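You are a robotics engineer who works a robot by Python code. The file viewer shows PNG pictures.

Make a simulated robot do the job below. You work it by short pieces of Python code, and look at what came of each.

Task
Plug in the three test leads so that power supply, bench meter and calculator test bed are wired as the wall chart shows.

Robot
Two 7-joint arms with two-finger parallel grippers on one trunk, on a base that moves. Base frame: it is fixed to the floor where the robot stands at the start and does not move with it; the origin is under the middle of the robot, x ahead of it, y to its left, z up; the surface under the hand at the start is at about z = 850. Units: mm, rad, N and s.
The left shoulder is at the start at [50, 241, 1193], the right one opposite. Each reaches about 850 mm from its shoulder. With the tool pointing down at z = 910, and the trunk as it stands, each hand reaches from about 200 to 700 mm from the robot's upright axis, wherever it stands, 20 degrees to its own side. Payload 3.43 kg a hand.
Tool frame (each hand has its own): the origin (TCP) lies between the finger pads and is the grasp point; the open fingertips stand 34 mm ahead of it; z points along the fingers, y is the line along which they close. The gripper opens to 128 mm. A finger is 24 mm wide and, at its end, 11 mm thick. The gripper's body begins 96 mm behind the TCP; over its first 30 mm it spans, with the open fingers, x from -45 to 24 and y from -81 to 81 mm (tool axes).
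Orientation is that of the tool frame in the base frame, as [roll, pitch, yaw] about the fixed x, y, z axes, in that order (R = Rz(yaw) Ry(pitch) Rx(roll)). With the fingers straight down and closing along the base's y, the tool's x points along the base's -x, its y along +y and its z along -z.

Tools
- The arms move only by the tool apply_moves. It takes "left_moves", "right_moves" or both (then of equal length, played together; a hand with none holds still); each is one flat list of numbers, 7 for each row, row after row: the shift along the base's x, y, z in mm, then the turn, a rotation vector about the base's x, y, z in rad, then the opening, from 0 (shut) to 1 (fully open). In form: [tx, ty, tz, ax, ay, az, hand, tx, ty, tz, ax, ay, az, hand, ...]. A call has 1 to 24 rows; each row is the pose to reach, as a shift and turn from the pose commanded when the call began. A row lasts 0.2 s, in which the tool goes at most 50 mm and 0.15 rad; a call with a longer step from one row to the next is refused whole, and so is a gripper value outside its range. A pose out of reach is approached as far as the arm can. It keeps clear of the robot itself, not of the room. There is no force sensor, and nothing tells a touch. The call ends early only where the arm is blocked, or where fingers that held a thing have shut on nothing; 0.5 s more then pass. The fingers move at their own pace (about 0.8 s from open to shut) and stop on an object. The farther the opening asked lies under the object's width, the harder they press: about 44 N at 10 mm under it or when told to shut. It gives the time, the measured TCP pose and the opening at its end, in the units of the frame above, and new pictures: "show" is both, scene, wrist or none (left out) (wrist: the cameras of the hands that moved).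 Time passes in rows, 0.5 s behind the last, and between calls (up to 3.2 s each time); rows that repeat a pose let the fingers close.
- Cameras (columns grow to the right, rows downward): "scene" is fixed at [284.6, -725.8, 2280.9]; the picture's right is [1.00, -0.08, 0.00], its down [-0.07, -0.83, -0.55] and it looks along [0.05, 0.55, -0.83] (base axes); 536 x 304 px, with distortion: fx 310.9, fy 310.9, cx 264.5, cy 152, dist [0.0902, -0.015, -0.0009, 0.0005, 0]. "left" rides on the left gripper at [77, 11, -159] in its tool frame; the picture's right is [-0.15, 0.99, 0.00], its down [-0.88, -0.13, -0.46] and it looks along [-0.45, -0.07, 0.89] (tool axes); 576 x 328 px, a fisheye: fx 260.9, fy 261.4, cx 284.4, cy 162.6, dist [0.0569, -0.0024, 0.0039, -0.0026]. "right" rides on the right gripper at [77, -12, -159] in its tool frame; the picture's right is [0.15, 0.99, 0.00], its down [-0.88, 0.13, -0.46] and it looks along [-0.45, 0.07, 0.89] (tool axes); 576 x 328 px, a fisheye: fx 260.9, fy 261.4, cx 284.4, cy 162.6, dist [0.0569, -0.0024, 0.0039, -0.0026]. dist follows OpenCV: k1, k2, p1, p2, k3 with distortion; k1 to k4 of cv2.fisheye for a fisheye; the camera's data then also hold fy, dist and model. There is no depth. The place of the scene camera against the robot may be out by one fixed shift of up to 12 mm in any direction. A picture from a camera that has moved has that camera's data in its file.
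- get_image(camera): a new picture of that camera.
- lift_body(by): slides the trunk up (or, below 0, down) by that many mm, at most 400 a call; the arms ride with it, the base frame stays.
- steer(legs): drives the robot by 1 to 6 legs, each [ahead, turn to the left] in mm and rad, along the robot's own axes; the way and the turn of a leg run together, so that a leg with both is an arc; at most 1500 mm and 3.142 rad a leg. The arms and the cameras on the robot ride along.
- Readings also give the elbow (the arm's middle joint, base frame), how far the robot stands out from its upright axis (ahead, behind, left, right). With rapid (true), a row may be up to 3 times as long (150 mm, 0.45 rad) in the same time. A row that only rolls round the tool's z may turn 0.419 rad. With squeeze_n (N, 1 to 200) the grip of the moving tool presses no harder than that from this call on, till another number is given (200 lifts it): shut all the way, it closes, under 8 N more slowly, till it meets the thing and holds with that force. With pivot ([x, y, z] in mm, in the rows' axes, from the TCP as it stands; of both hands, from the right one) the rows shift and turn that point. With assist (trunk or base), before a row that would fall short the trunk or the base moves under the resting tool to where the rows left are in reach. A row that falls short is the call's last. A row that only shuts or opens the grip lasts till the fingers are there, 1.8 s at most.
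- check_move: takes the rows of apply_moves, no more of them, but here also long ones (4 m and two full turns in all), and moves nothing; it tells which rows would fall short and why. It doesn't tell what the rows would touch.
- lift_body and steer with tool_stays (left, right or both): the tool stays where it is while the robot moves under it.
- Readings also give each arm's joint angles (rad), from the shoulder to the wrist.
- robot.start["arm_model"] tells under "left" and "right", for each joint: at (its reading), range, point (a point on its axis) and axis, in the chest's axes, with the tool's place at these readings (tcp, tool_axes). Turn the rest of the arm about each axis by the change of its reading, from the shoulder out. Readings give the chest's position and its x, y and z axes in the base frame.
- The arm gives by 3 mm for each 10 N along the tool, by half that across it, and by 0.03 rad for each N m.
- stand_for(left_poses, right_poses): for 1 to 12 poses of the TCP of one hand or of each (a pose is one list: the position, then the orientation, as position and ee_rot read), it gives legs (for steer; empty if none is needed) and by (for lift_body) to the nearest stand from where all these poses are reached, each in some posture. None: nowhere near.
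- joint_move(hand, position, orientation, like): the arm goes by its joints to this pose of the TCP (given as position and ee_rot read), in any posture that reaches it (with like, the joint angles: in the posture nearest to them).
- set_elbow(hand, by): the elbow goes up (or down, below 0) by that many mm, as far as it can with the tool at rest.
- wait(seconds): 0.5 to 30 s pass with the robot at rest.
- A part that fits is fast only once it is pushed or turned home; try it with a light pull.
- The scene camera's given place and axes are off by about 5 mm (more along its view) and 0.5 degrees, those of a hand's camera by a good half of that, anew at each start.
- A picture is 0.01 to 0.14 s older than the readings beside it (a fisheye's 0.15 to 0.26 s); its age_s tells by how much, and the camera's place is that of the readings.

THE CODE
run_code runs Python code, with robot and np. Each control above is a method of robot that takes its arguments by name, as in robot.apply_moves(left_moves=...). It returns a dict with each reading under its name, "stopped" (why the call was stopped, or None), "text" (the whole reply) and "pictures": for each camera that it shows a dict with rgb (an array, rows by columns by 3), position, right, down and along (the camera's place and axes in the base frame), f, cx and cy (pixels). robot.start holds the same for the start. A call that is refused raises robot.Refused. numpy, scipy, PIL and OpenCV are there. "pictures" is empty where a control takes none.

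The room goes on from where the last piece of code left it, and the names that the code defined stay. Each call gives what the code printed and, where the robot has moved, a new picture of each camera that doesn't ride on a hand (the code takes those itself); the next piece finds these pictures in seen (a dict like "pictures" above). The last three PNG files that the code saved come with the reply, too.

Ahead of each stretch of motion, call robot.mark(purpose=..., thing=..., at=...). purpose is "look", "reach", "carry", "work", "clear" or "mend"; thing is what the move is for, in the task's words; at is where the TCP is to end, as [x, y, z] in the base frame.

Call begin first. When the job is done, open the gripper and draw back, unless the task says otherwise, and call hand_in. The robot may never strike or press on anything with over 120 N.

Request:
begin()

```text
The code runs in /workdir/runs/start0.
clock: 0.0
left_position: [435.2, 73.2, 1202.0]
left_ee_rot: [-3.141, 0.001, -3.141]
left_width: 128.0
left_joint angles: [2.222, 0.344, -1.693, 1.435, 2.166, -1.754, 1.108]
left_elbow: [288.2, 326.3, 1371.2]
right_position: [348.2, -268.5, 1232.5]
right_ee_rot: [3.14, 0.0, 3.14]
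right_width: 127.9
right_joint angles: [-0.239, 2.344, 0.777, 1.817, 2.41, -1.714, 0.717]
right_elbow: [116.0, -452.6, 1409.5]
trunk travel left (down, up): [-365.0, 36.0]
robot x, y, heading: [3.7, 0.0, 0.004]
stands out: [480.0, 280.0, 391.0, 528.0]
chest position: [0.4, -0.0, 1193.8]
chest axes: [[1.0, 0.0, 0.0], [0.0, 1.0, 0.0], [0.0, 0.0, 1.0]]
at 0 s; pictures: scene
```

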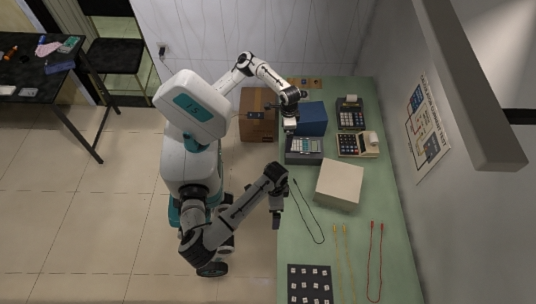

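```python
from PIL import Image
import cv2
print(robot.start.keys())
print(robot.start['text'])
def save(p,name,scale=2):
    im=Image.fromarray(p['rgb'].astype(np.uint8)); im=im.resize((im.width*scale,im.height*scale),Image.LANCZOS); im.save(name)
P={}
for c in ['scene','left','right']:
    r=robot.get_image(camera=c); P[c]=r['pictures'][c]
    print({k:v for k,v in P[c].items() if k!='rgb'})
    save(P[c],c+'.png',3)
print(robot.start['arm_model'])
```

```text
dict_keys(['stopped', 'text', 'clock', 'left_position', 'left_ee_rot', 'left_width', 'left_joint angles', 'left_elbow', 'right_position', 'right_ee_rot', 'right_width', 'right_joint angles', 'right_elbow', 'trunk travel left (down, up)', 'robot x, y, heading', 'stands out', 'chest position', 'chest axes', 'pictures', 'arm_model'])
clock: 0.0
left_position: [435.2, 73.2, 1202.0]
left_ee_rot: [-3.141, 0.001, -3.141]
left_width: 128.0
left_joint angles: [2.222, 0.344, -1.693, 1.435, 2.166, -1.754, 1.108]
left_elbow: [288.2, 326.3, 1371.2]
right_position: [348.2, -268.5, 1232.5]
right_ee_rot: [3.14, 0.0, 3.14]
right_width: 127.9
right_joint angles: [-0.239, 2.344, 0.777, 1.817, 2.41, -1.714, 0.717]
right_elbow: [116.0, -452.6, 1409.5]
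trunk travel left (down, up): [-365.0, 36.0]
robot x, y, heading: [3.7, 0.0, 0.004]
stands out: [480.0, 280.0, 391.0, 528.0]
chest position: [0.4, -0.0, 1193.8]
chest axes: [[1.0, 0.0, 0.0], [0.0, 1.0, 0.0], [0.0, 0.0, 1.0]]
{'position': array([ 284.6, -725.8, 2280.9]), 'right': array([ 0.9966, -0.0825,  0.    ]), 'down': array([-0.0687, -0.8302, -0.5532]), 'along': array([ 0.0456,  0.5513, -0.833 ]), 'f': 310.9, 'cx': 264.5, 'cy': 152.0, 'fy': 310.9, 'dist': array([ 0.0902, -0.015 , -0.0009,  0.0005,  0.    ]), 'model': 'radial', 'age_s': 0.127}
{'position': array([ 357.9,   83.3, 1360.9]), 'right': array([1.444e-01, 9.896e-01, 7.000e-04]), 'down': array([ 0.8805, -0.1288,  0.4562]), 'along': array([ 0.4515, -0.0652, -0.8899]), 'f': 260.9, 'cx': 284.4, 'cy': 162.6, 'fy': 261.4, 'dist': array([ 0.0569, -0.0024,  0.0039, -0.0026]), 'model': 'fisheye', 'age_s': 0.209}
{'position': array([ 270.4, -280. , 1389.9]), 'right': array([-0.145 ,  0.9894,  0.0019]), 'down': array([0.8807, 0.1281, 0.456 ]), 'along': array([ 0.4509,  0.0678, -0.89  ]), 'f': 260.9, 'cx': 284.4, 'cy': 162.6, 'fy': 261.4, 'dist': array([ 0.0569, -0.0024,  0.0039, -0.0026]), 'model': 'fisheye', 'age_s': 0.218}
{'left': {'at': [2.22163, 0.34348, -1.69349, 1.43466, 2.16543, -1.75336, 1.10863], 'range': [[-1.15192, 2.96706], [-0.40143, 2.56563], [-2.56563, 2.56563], [0.03491, 2.51327], [-2.86234, 2.86234], [-2.00713, 2.00713], [-3.00197, 3.00197]], 'point': [[50.0, 176.8, 0.0], [50.0, 241.2, 0.0], [119.7, 272.5, 53.0], [289.0, 326.9, 178.9], [345.1, 251.6, 207.4], [434.5, 72.1, 244.4], [434.5, 72.0, 189.4]], 'axis': [[0.0, -1.0, 0.0], [-0.6058, 0.0, 0.7956], [-0.7491, -0.3368, -0.5704], [0.5685, 0.1152, -0.8146], [-0.4386, 0.8801, -0.1817], [-0.895, -0.446, 0.0], [-0.0001, 0.0001, 1.0]], 'slides': [False, False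, False, False, False, False, False], 'tcp': [434.6, 72.0, 8.4], 'tool_axes': [[-1.0, -0.0003, -0.0001], [-0.0003, 1.0, -0.0001], [0.0001, -0.0001, -1.0]]}, 'right': {'at': [-0.23841, 2.34398, 0.77737, 1.81776, 2.4096, -1.71444, 0.71768], 'range': [[-1.15192, 2.96706], [-0.40143, 2.56563], [-2.56563, 2.56563], [0.03491, 2.51327], [-2.86234, 2.86234], [-2.00713, 2.00713], [-3.00197, 3.00197]], 'point': [[50.0, -176.7, 0.0], [50.0, -241.1, 0.0], [65.3, -307.7, 63.1], [117.4, -453.2, 216.8], [196.2, -402.3, 245.3], [348.4, -269.7, 274.7], [348.4, -269.7, 219.7]], 'axis': [[0.0, -1.0, 0.0], [-0.9717, 0.0, 0.2361], [0.1649, -0.7157, 0.6787], [-0.5611, 0.4978, 0.6613], [0.7462, 0.65, 0.1439], [0.6568, -0.7541, 0.0001], [0.0007, 0.0004, -1.0]], 'slides': [False, False, False, False, False, False, False], 'tcp': [348.5, -269.6, 38.7], 'tool_axes': [[-1.0, 0.0011, -0.0007], [0.0011, 1.0, 0.0004], [0.0007, 0.0004, -1.0]]}}
at 0 s; pictures: scene.png, left.png, right.png
```

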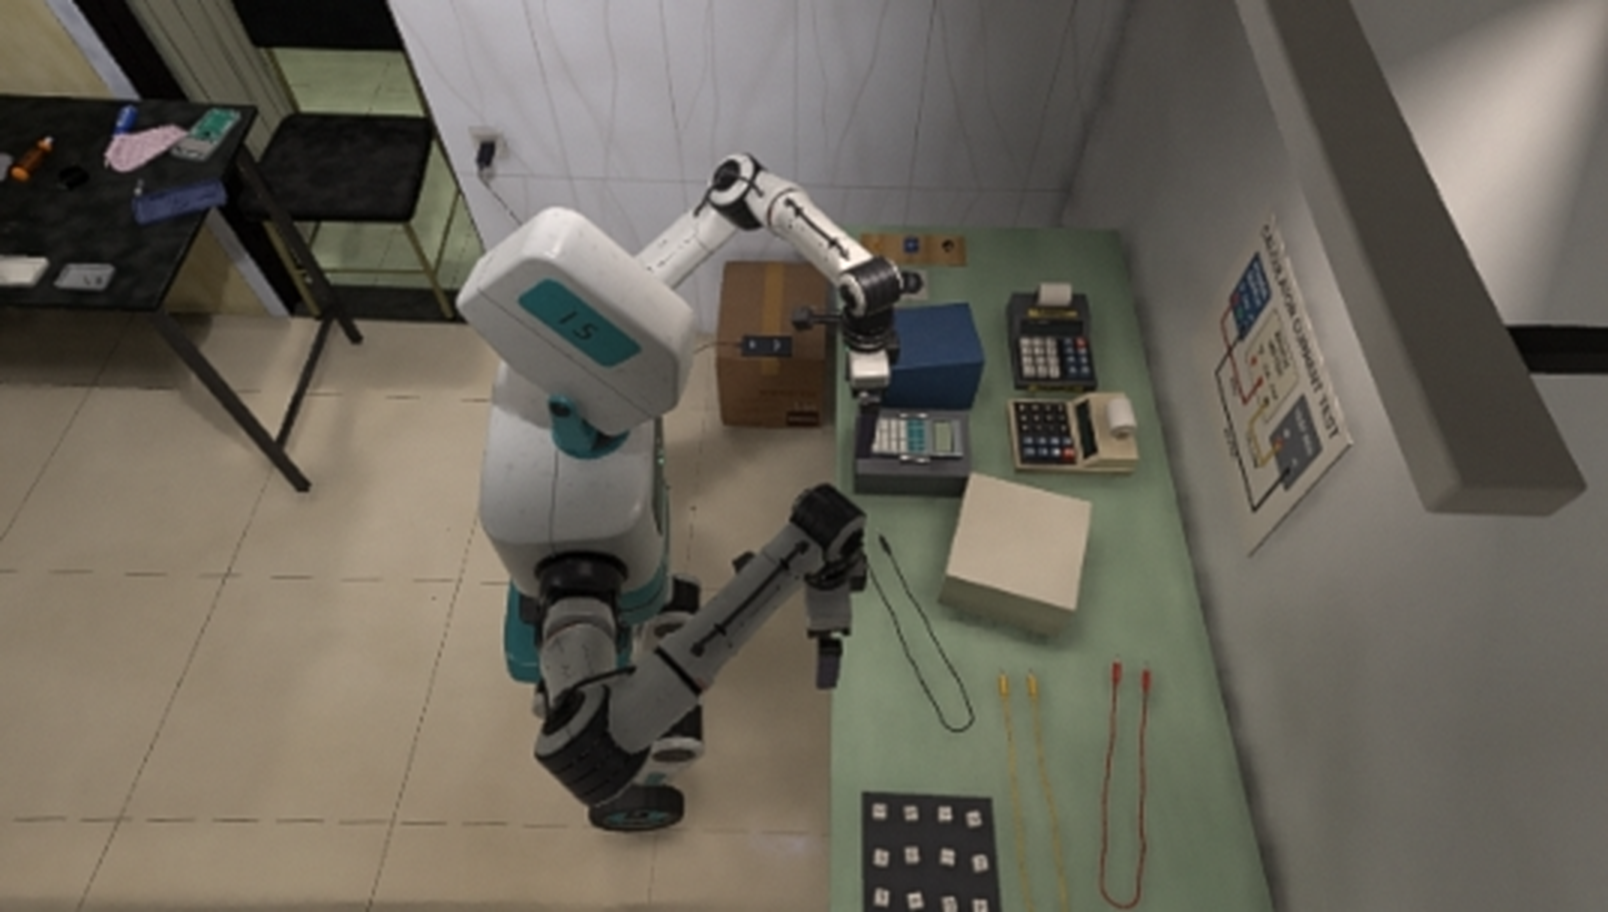

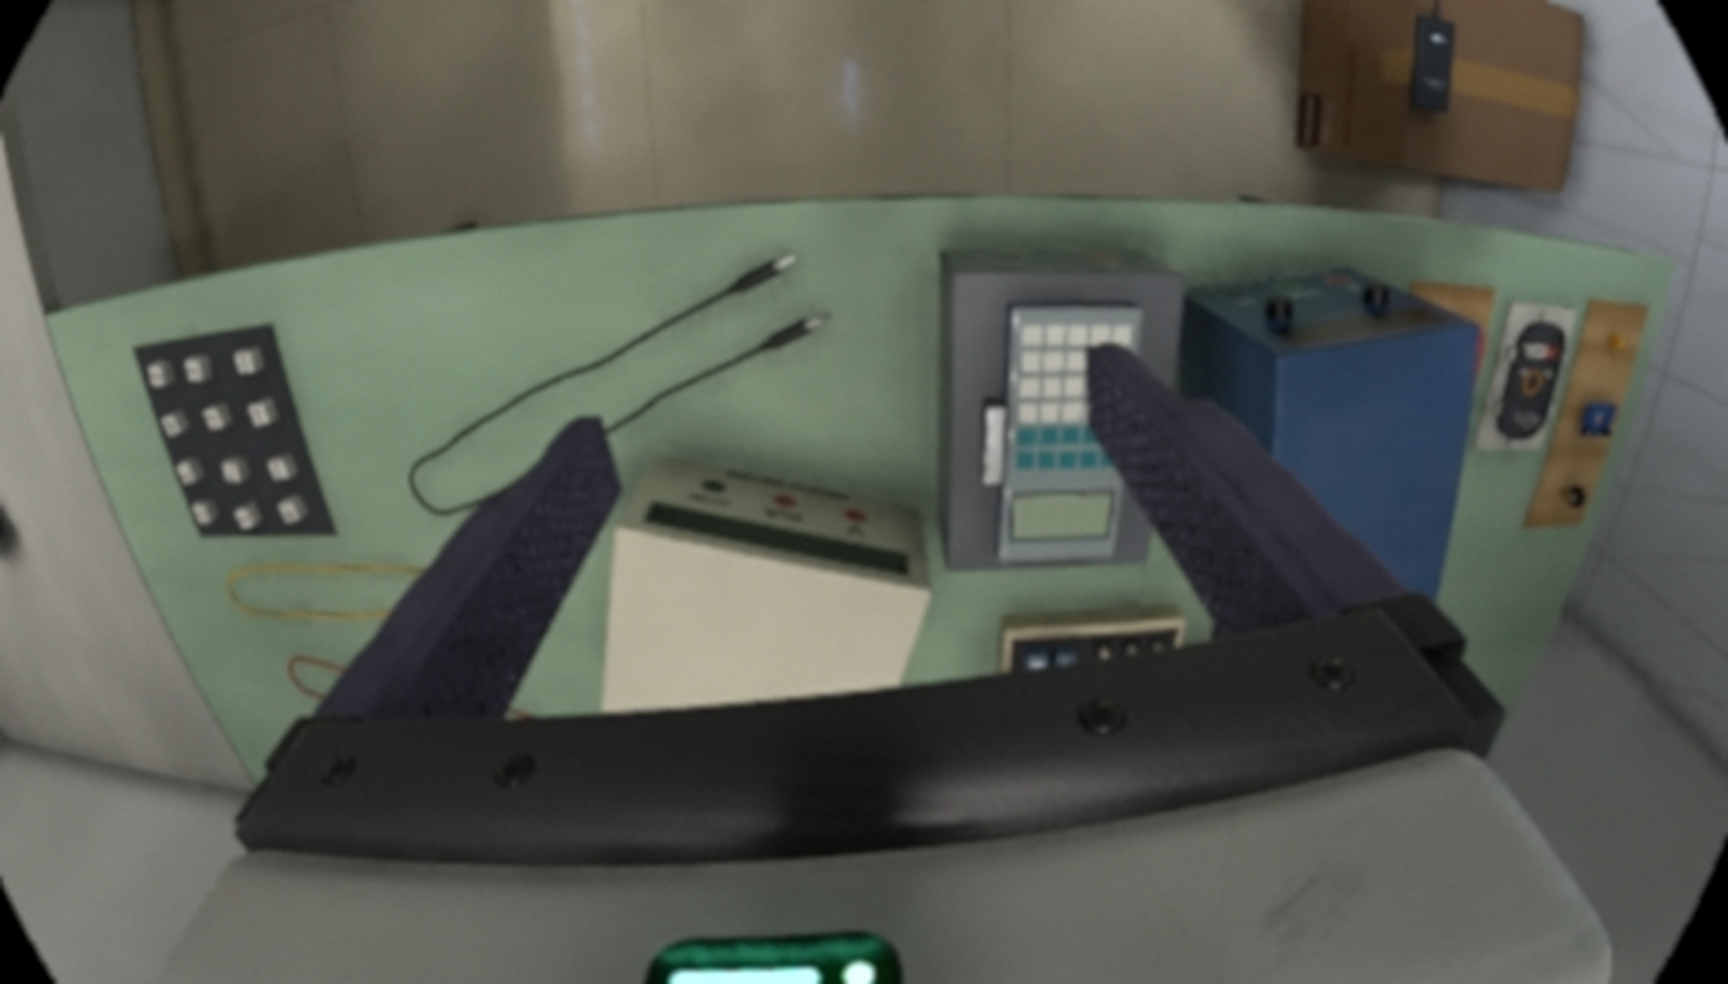

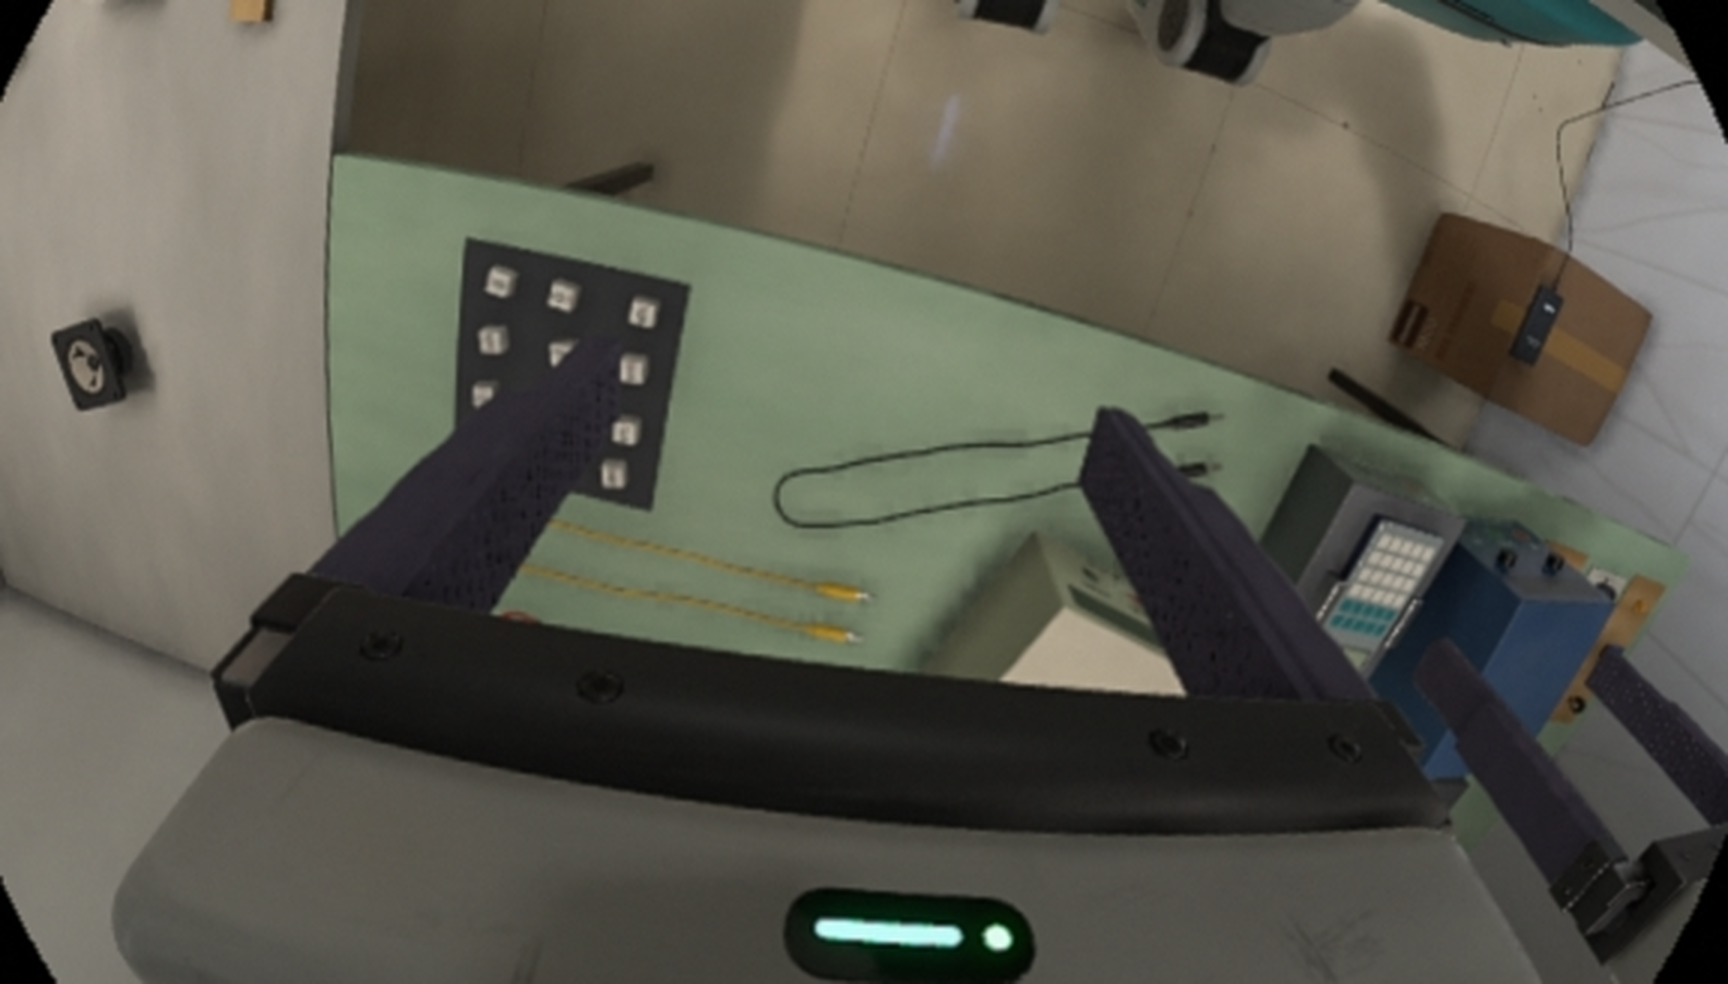

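```python
from scipy.spatial.transform import Rotation as Rot
def camR(p):
    M=np.array([p['right'],p['down'],p['along']],float)
    U,S,Vt=np.linalg.svd(M); return U@Vt
def proj(p,X):
    X=np.asarray(X,float); sh=X.shape[:-1]; X=X.reshape(-1,3)
    c=(X-p['position'])@camR(p).T
    d=p['dist']
    if p['model']=='fisheye':
        r=np.hypot(c[:,0],c[:,1])+1e-9; th=np.arctan2(r,c[:,2])
        td=th*(1+d[0]*th**2+d[1]*th**4+d[2]*th**6+d[3]*th**8)
        u=p['f']*td*c[:,0]/r+p['cx']; v=p['fy']*td*c[:,1]/r+p['cy']
        u[th>1.5]=-1e4
    else:
        x=c[:,0]/c[:,2]; y=c[:,1]/c[:,2]; r2=x*x+y*y
        k=1+d[0]*r2+d[1]*r2**2+d[4]*r2**3
        u=p['f']*(x*k+2*d[2]*x*y+d[3]*(r2+2*x*x))+p['cx']; v=p['fy']*(y*k+d[2]*(r2+2*y*y)+2*d[3]*x*y)+p['cy']
    return np.stack([u,v],-1).reshape(sh+(2,))
def ray(p,u,v):
    d=p['dist']
    x=(u-p['cx'])/p['f']; y=(v-p['cy'])/p['fy']
    if p['model']=='fisheye':
        td=np.hypot(x,y)+1e-12; th=td
        for i in range(30): th=td/(1+d[0]*th**2+d[1]*th**4+d[2]*th**6+d[3]*th**8)
        c=np.array([np.sin(th)*x/td,np.sin(th)*y/td,np.cos(th)])
    else:
        K=np.array([[p['f'],0,p['cx']],[0,p['fy'],p['cy']],[0,0,1]])
        q=cv2.undistortPoints(np.array([[[u,v]]],float),K,np.array(d))[0,0]
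        c=np.array([q[0],q[1],1]); c/=np.linalg.norm(c)
    return camR(p).T@c
def hit(p,u,v,z=850,ax=2):
    r=ray(p,u,v); return p['position']+r*(z-p['position'][ax])/r[ax]
def hitpl(p,u,v,P0,n):
    r=ray(p,u,v); return p['position']+r*np.dot(np.array(P0)-p['position'],n)/np.dot(r,n)
def tri(obs):
    A=np.zeros((3,3));b=np.zeros(3)
    for p,u,v in obs:
        r=ray(p,u,v);M=np.eye(3)-np.outer(r,r);A+=M;b+=M@p['position']
    X=np.linalg.solve(A,b)
    return X,[np.round(proj(p,X)-[u,v],1) for p,u,v in obs]
def rect(p,O,ex,ey,w,h,s=1.0):
    uu,vv=np.meshgrid(np.arange(int(w*s))/s,np.arange(int(h*s))/s)
    X=np.array(O,float)+uu[...,None]*np.array(ex,float)+vv[...,None]*np.array(ey,float)
    m=proj(p,X).astype(np.float32)
    return cv2.remap(p['rgb'].astype(np.uint8),m[...,0],m[...,1],cv2.INTER_CUBIC)
def s3(u,v,s=3): return ((u+.5)/s-.5,(v+.5)/s-.5)
np.set_printoptions(precision=2,suppress=True)
S=P['scene']
for uv in [(836,232),(831,900),(1117,230),(1275,905),(1004,685),(1033,685),(1116,672),(1146,680),(884,545)]:
    print(uv,hit(S,*s3(*uv)))
ims=[robot.get_image(camera='scene')['pictures']['scene']['rgb'].astype(float) for i in range(6)]
print(np.std(ims,0).mean())
S2=dict(S);S2['rgb']=np.mean(ims,0)
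Image.fromarray(rect(S2,[1100,400,1500],[0,-1,0],[0,0,-1],900,700,1.6)).save('chart.png')
Image.fromarray(rect(S2,[1150,800,850],[0,-1,0],[-1,0,0],1700,800,1)).save('top.png')
```

```text
(836, 232) [501.48 799.83 850.  ]
(831, 900) [ 352.46 -515.    850.  ]
(1117, 230) [1103.95  748.83  850.  ]
(1275, 905) [ 952.18 -560.39  850.  ]
(1004, 685) [ 655.53 -234.82  850.  ]
(1033, 685) [ 700.57 -238.09  850.  ]
(1116, 672) [ 834.54 -226.51  850.  ]
(1146, 680) [ 876.94 -242.41  850.  ]
(884, 545) [502.22  26.21 850.  ]
0.6894272490941686
at 0 s; pictures: chart.png, top.png
```

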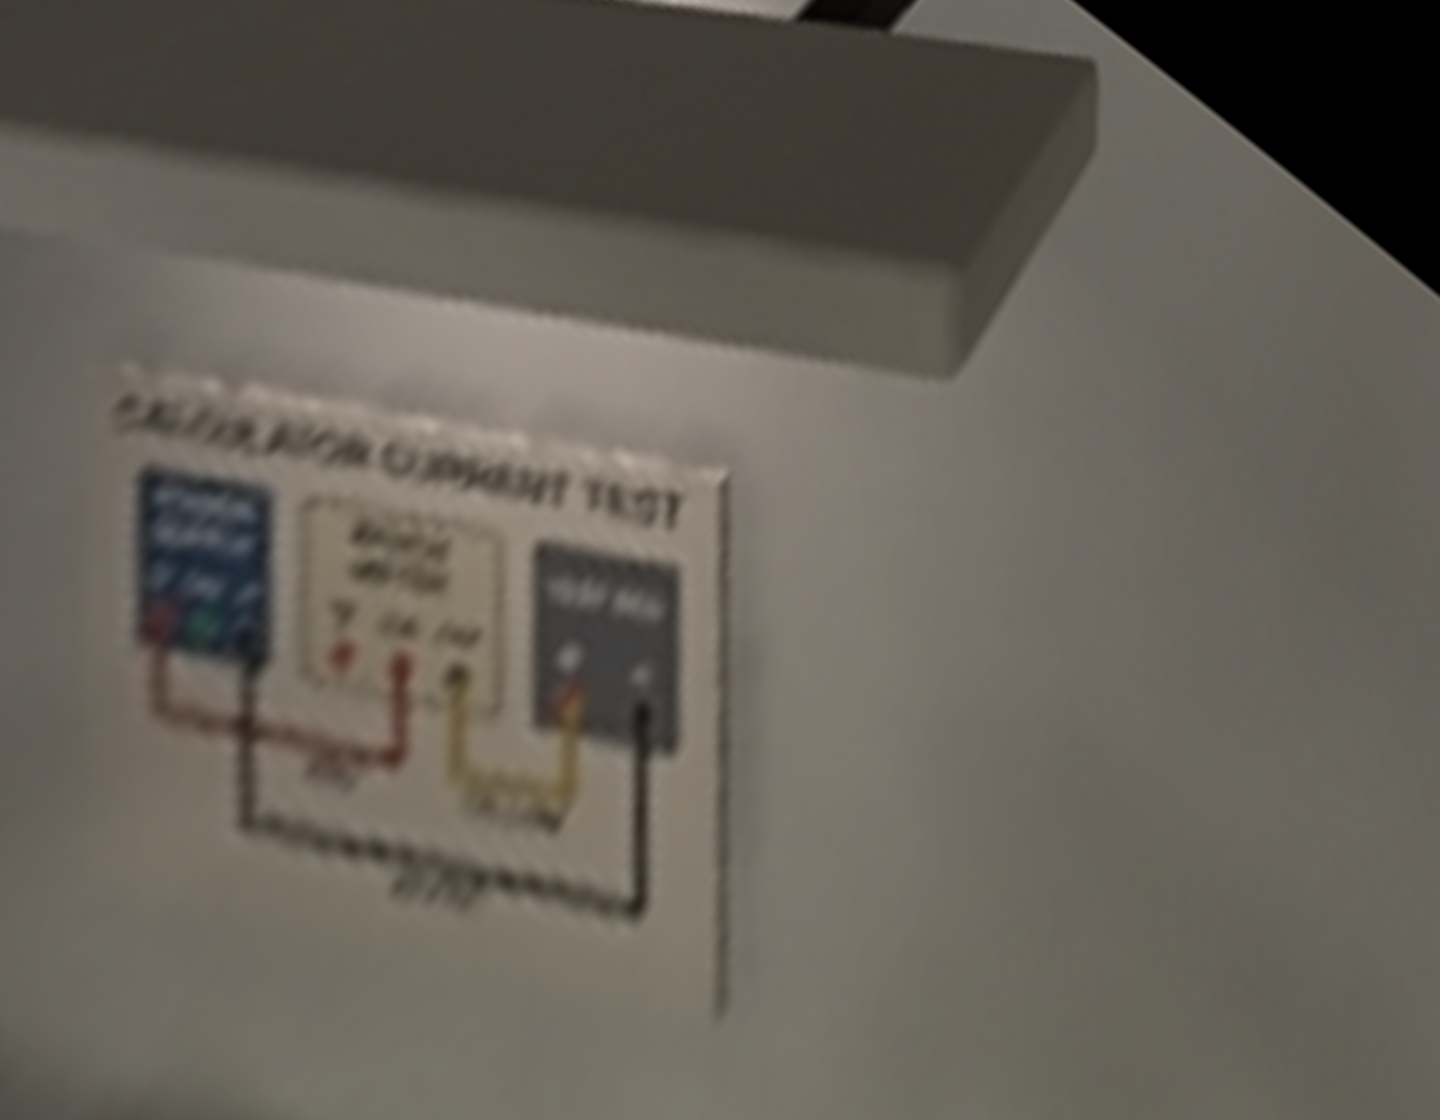

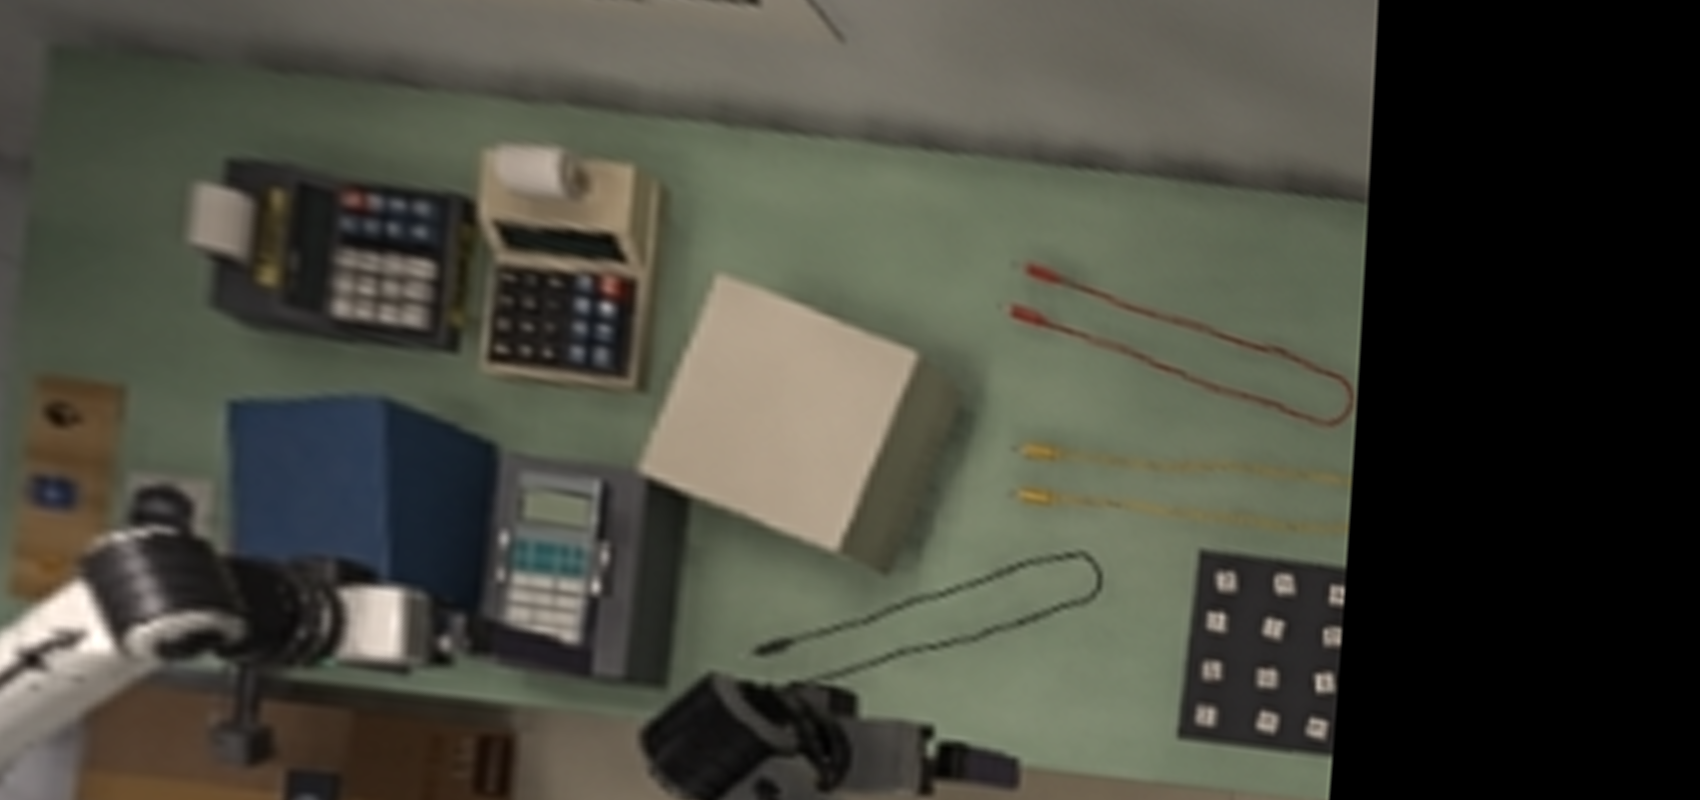

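```python
def avg(c,n=6):
    ps=[robot.get_image(camera=c)['pictures'][c] for i in range(n)]
    p=dict(ps[-1]); p['rgb']=np.mean([q['rgb'].astype(float) for q in ps],0); return p
def crop(p,u0,v0,u1,v1,s,name,gain=1.0,grid=10,marks=[]):
    a=np.clip(p['rgb'][v0:v1,u0:u1]*gain,0,255).astype(np.uint8)
    a=cv2.resize(a,None,fx=s,fy=s,interpolation=cv2.INTER_CUBIC)
    if grid:
        for u in range((u0//grid+1)*grid,u1,grid):
            x=int((u-u0+.5)*s); cv2.line(a,(x,0),(x,8),(255,255,0),1); cv2.putText(a,str(u),(x-12,20),0,.4,(255,255,0),1)
        for v in range((v0//grid+1)*grid,v1,grid):
            y=int((v-v0+.5)*s); cv2.line(a,(0,y),(8,y),(255,255,0),1); cv2.putText(a,str(v),(10,y+4),0,.4,(255,255,0),1)
    for m in marks:
        cv2.drawMarker(a,(int((m[0]-u0+.5)*s),int((m[1]-v0+.5)*s)),(0,255,255),cv2.MARKER_CROSS,9,1)
    if name: Image.fromarray(a).save(name)
    return a
L0=avg('left');R0=avg('right');S0=avg('scene',12)
crop(L0,190,70,500,210,5,'a.png',1.5,20)
Image.fromarray(rect(L0,[1150,800,850],[0,-1,0],[-1,0,0],1700,800,1)).save('topL.png')
Image.fromarray(rect(R0,[1150,800,850],[0,-1,0],[-1,0,0],1700,800,1)).save('topR.png')
```

```text
at 0 s; pictures: a.png, topL.png, topR.png
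```

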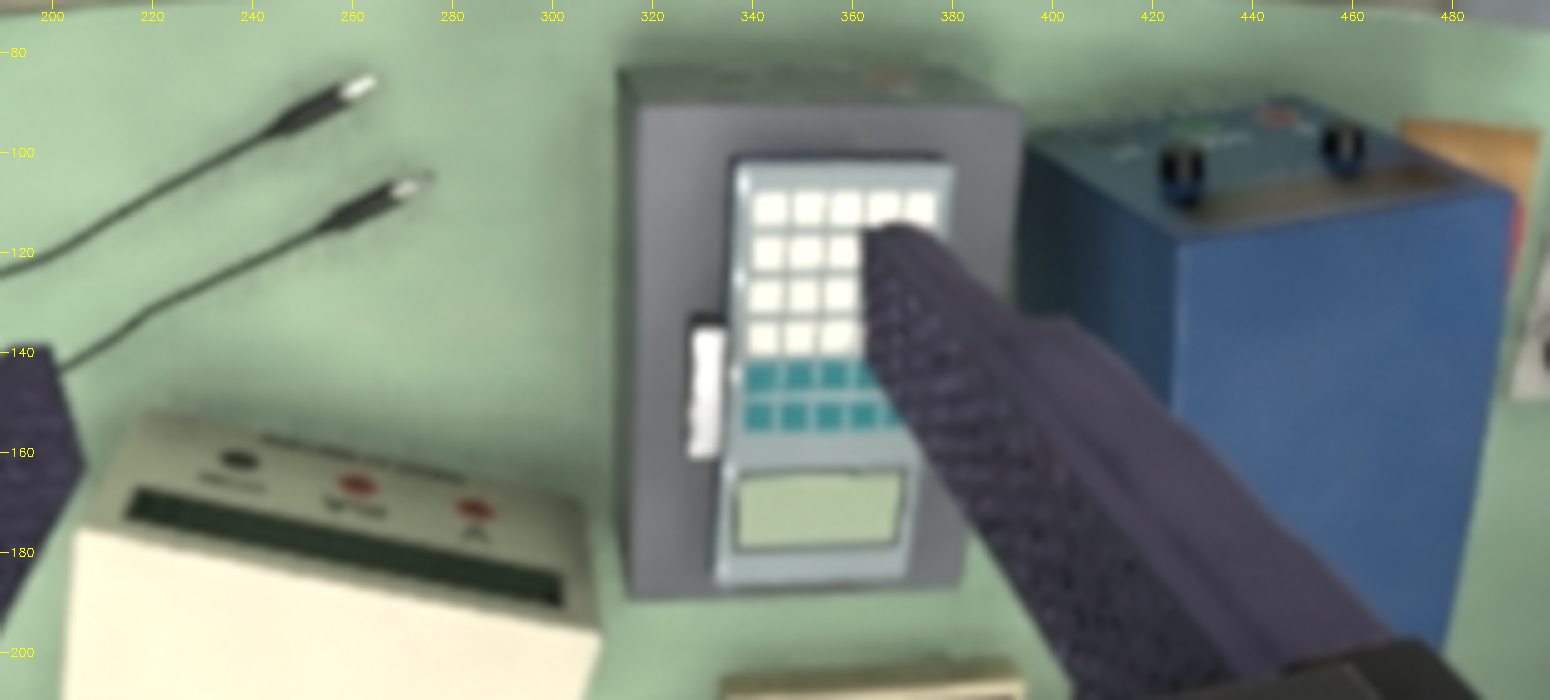

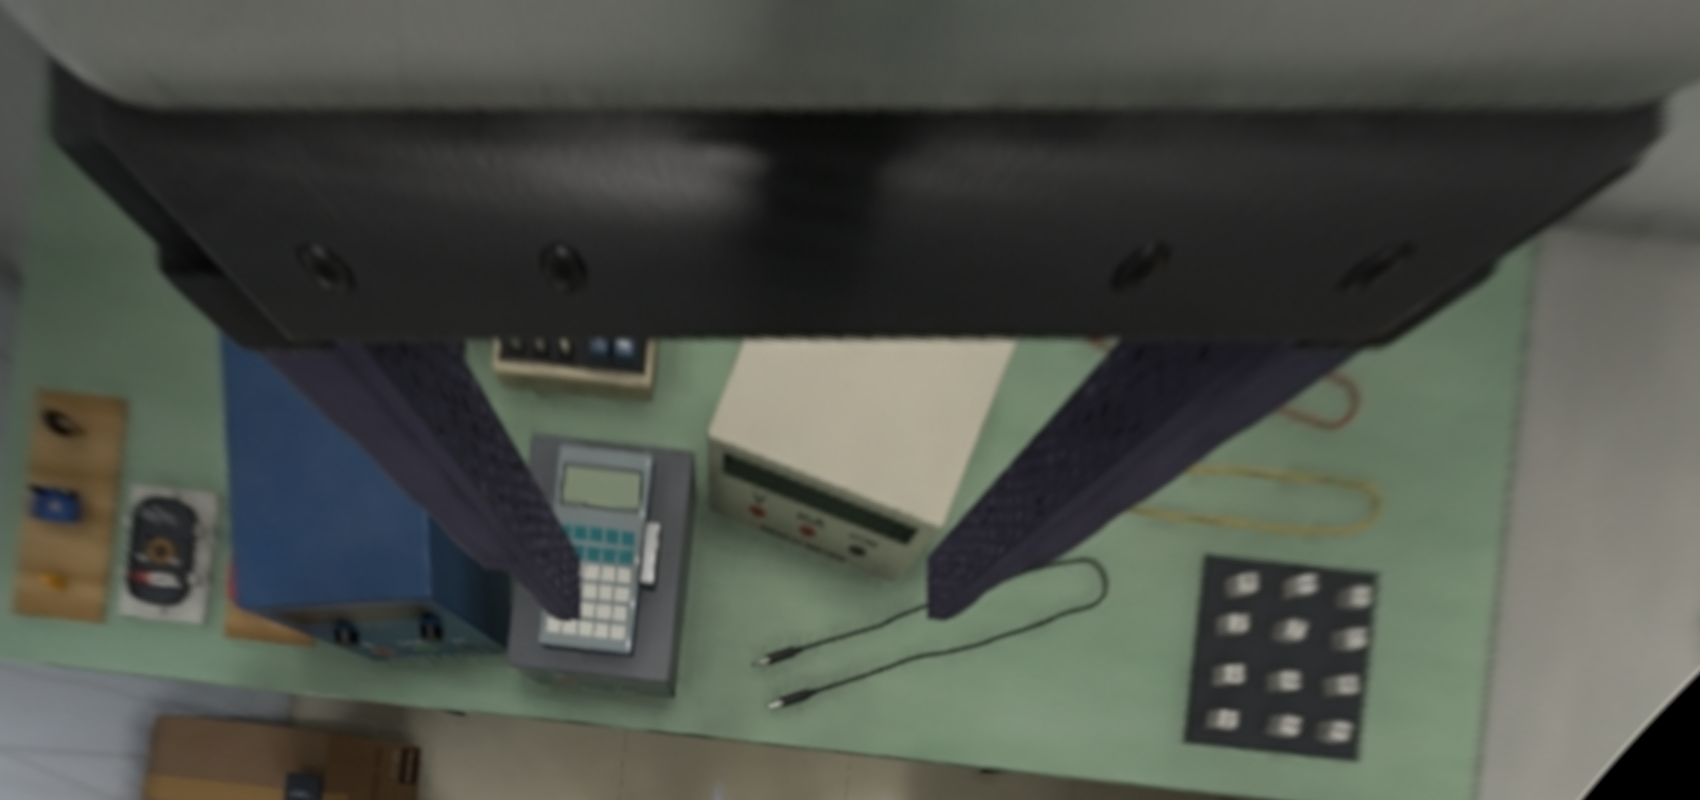

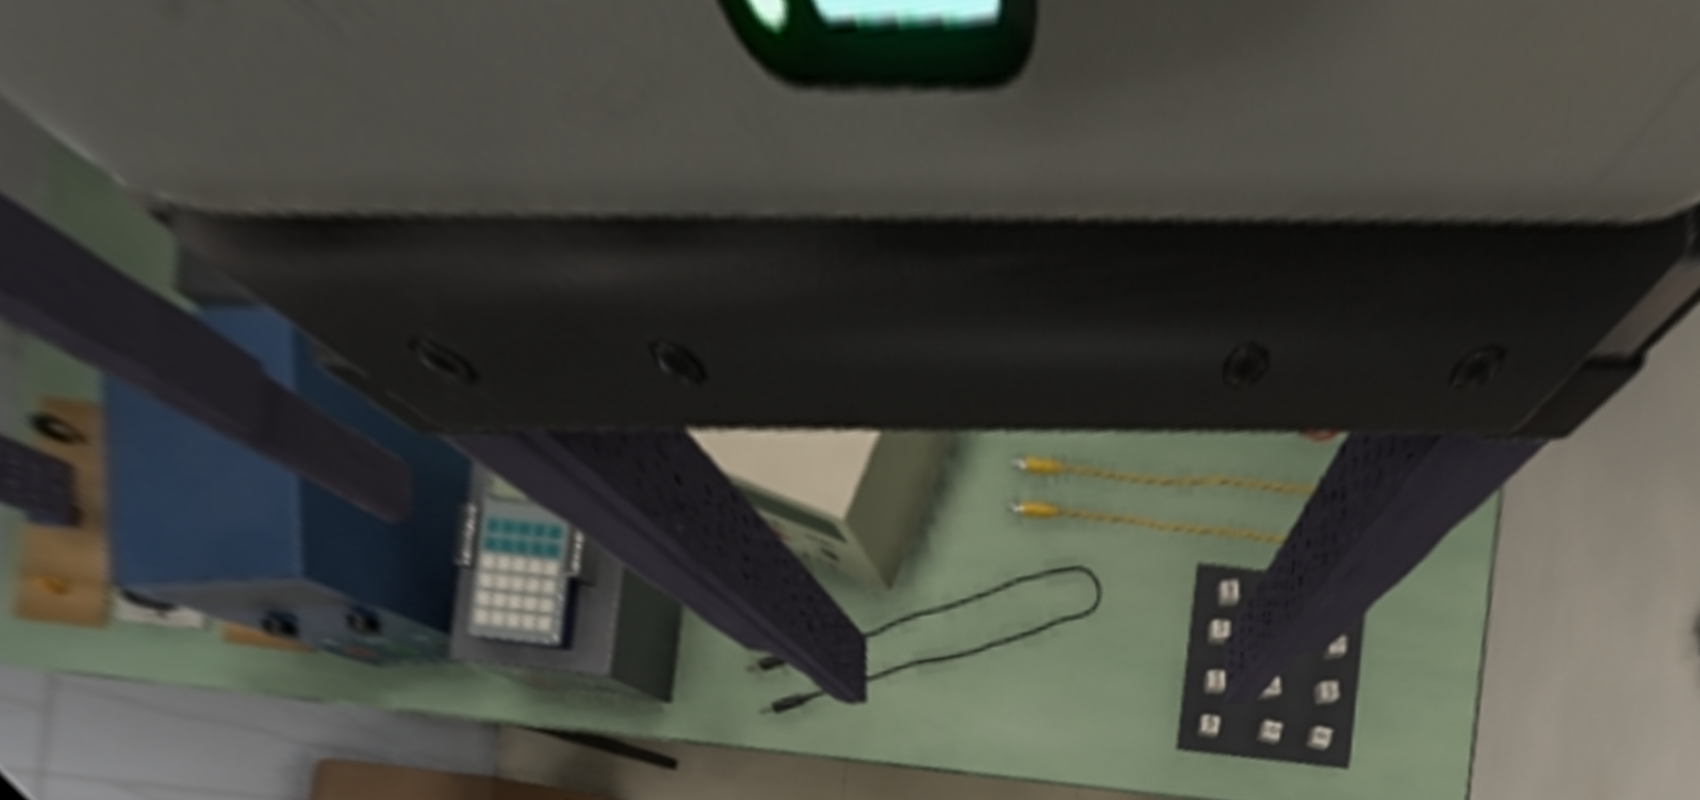

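```python
print('legs feet (right cam)',hit(R0,*s3(650,175),z=0),hit(R0,*s3(1335,375),z=0))
print('legs feet (left cam)',hit(L0,*s3(472,226),z=0),hit(L0,*s3(1243,198),z=0))
print('wheels', hit(R0,*s3(1225,75),z=75),hit(R0,*s3(1005,28),z=75), hit(S0,*s3(683,805),z=75),hit(S0,*s3(590,810),z=75),hit(S0,*s3(702,730),z=75),hit(S0,*s3(700,595),z=75))
print('box',[hit(L0,*s3(*q),z=250) for q in [(1300,145),(1560,190),(1580,15),(1305,0)]])
def cc(x,y,u0=190,v0=70,s=5): return ((x+.5)/s-.5+u0,(y+.5)/s-.5+v0)
def panel(a,b):
    A=hit(L0,*cc(*a));B=hit(L0,*cc(*b)); e=(B-A)/np.linalg.norm(B-A); n=np.array([e[1],-e[0],0]); print(A,B,'yaw',np.degrees(np.arctan2(n[1],n[0]))); return A,n
A,n=panel((143,408),(582,498)); print([hitpl(L0,*cc(*q),A,n) for q in [(238,460),(357,485),(476,510)]])
A,n=panel((617,68),(950,68)); print([hitpl(L0,*cc(*q),A,n) for q in [(725,80),(885,80)]])
A,n=panel((1022,135),(1295,95)); print([hitpl(L0,*cc(*q),A,n) for q in [(1105,140),(1195,128),(1280,116)]])
crop(L0,235,75,285,125,16,'a.png',1.3,5)
crop(R0,260,185,300,222,20,'b.png',1.3,5)
crop(S0,270,90,400,240,7,'c.png',1.3,10)
```

```text
legs feet (right cam) [ 417.57 -616.35    0.  ] [568.74 775.21   0.  ]
legs feet (left cam) [ 417.04 -627.11    0.  ] [567.12 763.41   0.  ]
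wheels [ 78.54 321.84  75.  ] [ 93.44 -62.28  75.  ] [  77.27 -183.38   75.  ] [-129.91 -174.94   75.  ] [123.74 -19.39  75.  ] [127.22 328.33  75.  ]
box [array([452.7 , 736.51, 250.  ]), array([ 523.54, 1297.1 ,  250.  ]), array([ 217.49, 1331.83,  250.  ]), array([238.45, 753.62, 250.  ])]
[568.39 -93.64 850.  ] [640.47  91.22 850.  ] yaw -21.30012747846742
[array([585.71, -49.24, 879.21]), array([604.21,  -1.79, 879.79]), array([622.78,  45.85, 880.55])]
[453.09 126.24 850.  ] [467.38 261.48 850.  ] yaw -6.031464953402964
[array([457.03, 163.5 , 879.04]), array([463.55, 225.27, 878.59])]
[498.21 292.7  850.  ] [490.02 425.77 850.  ] yaw 3.523271820094444
[array([496.58, 319.21, 874.61]), array([494.09, 359.61, 876.69]), array([491.57, 400.66, 877.06])]
at 0 s; pictures: a.png, b.png, c.png
```

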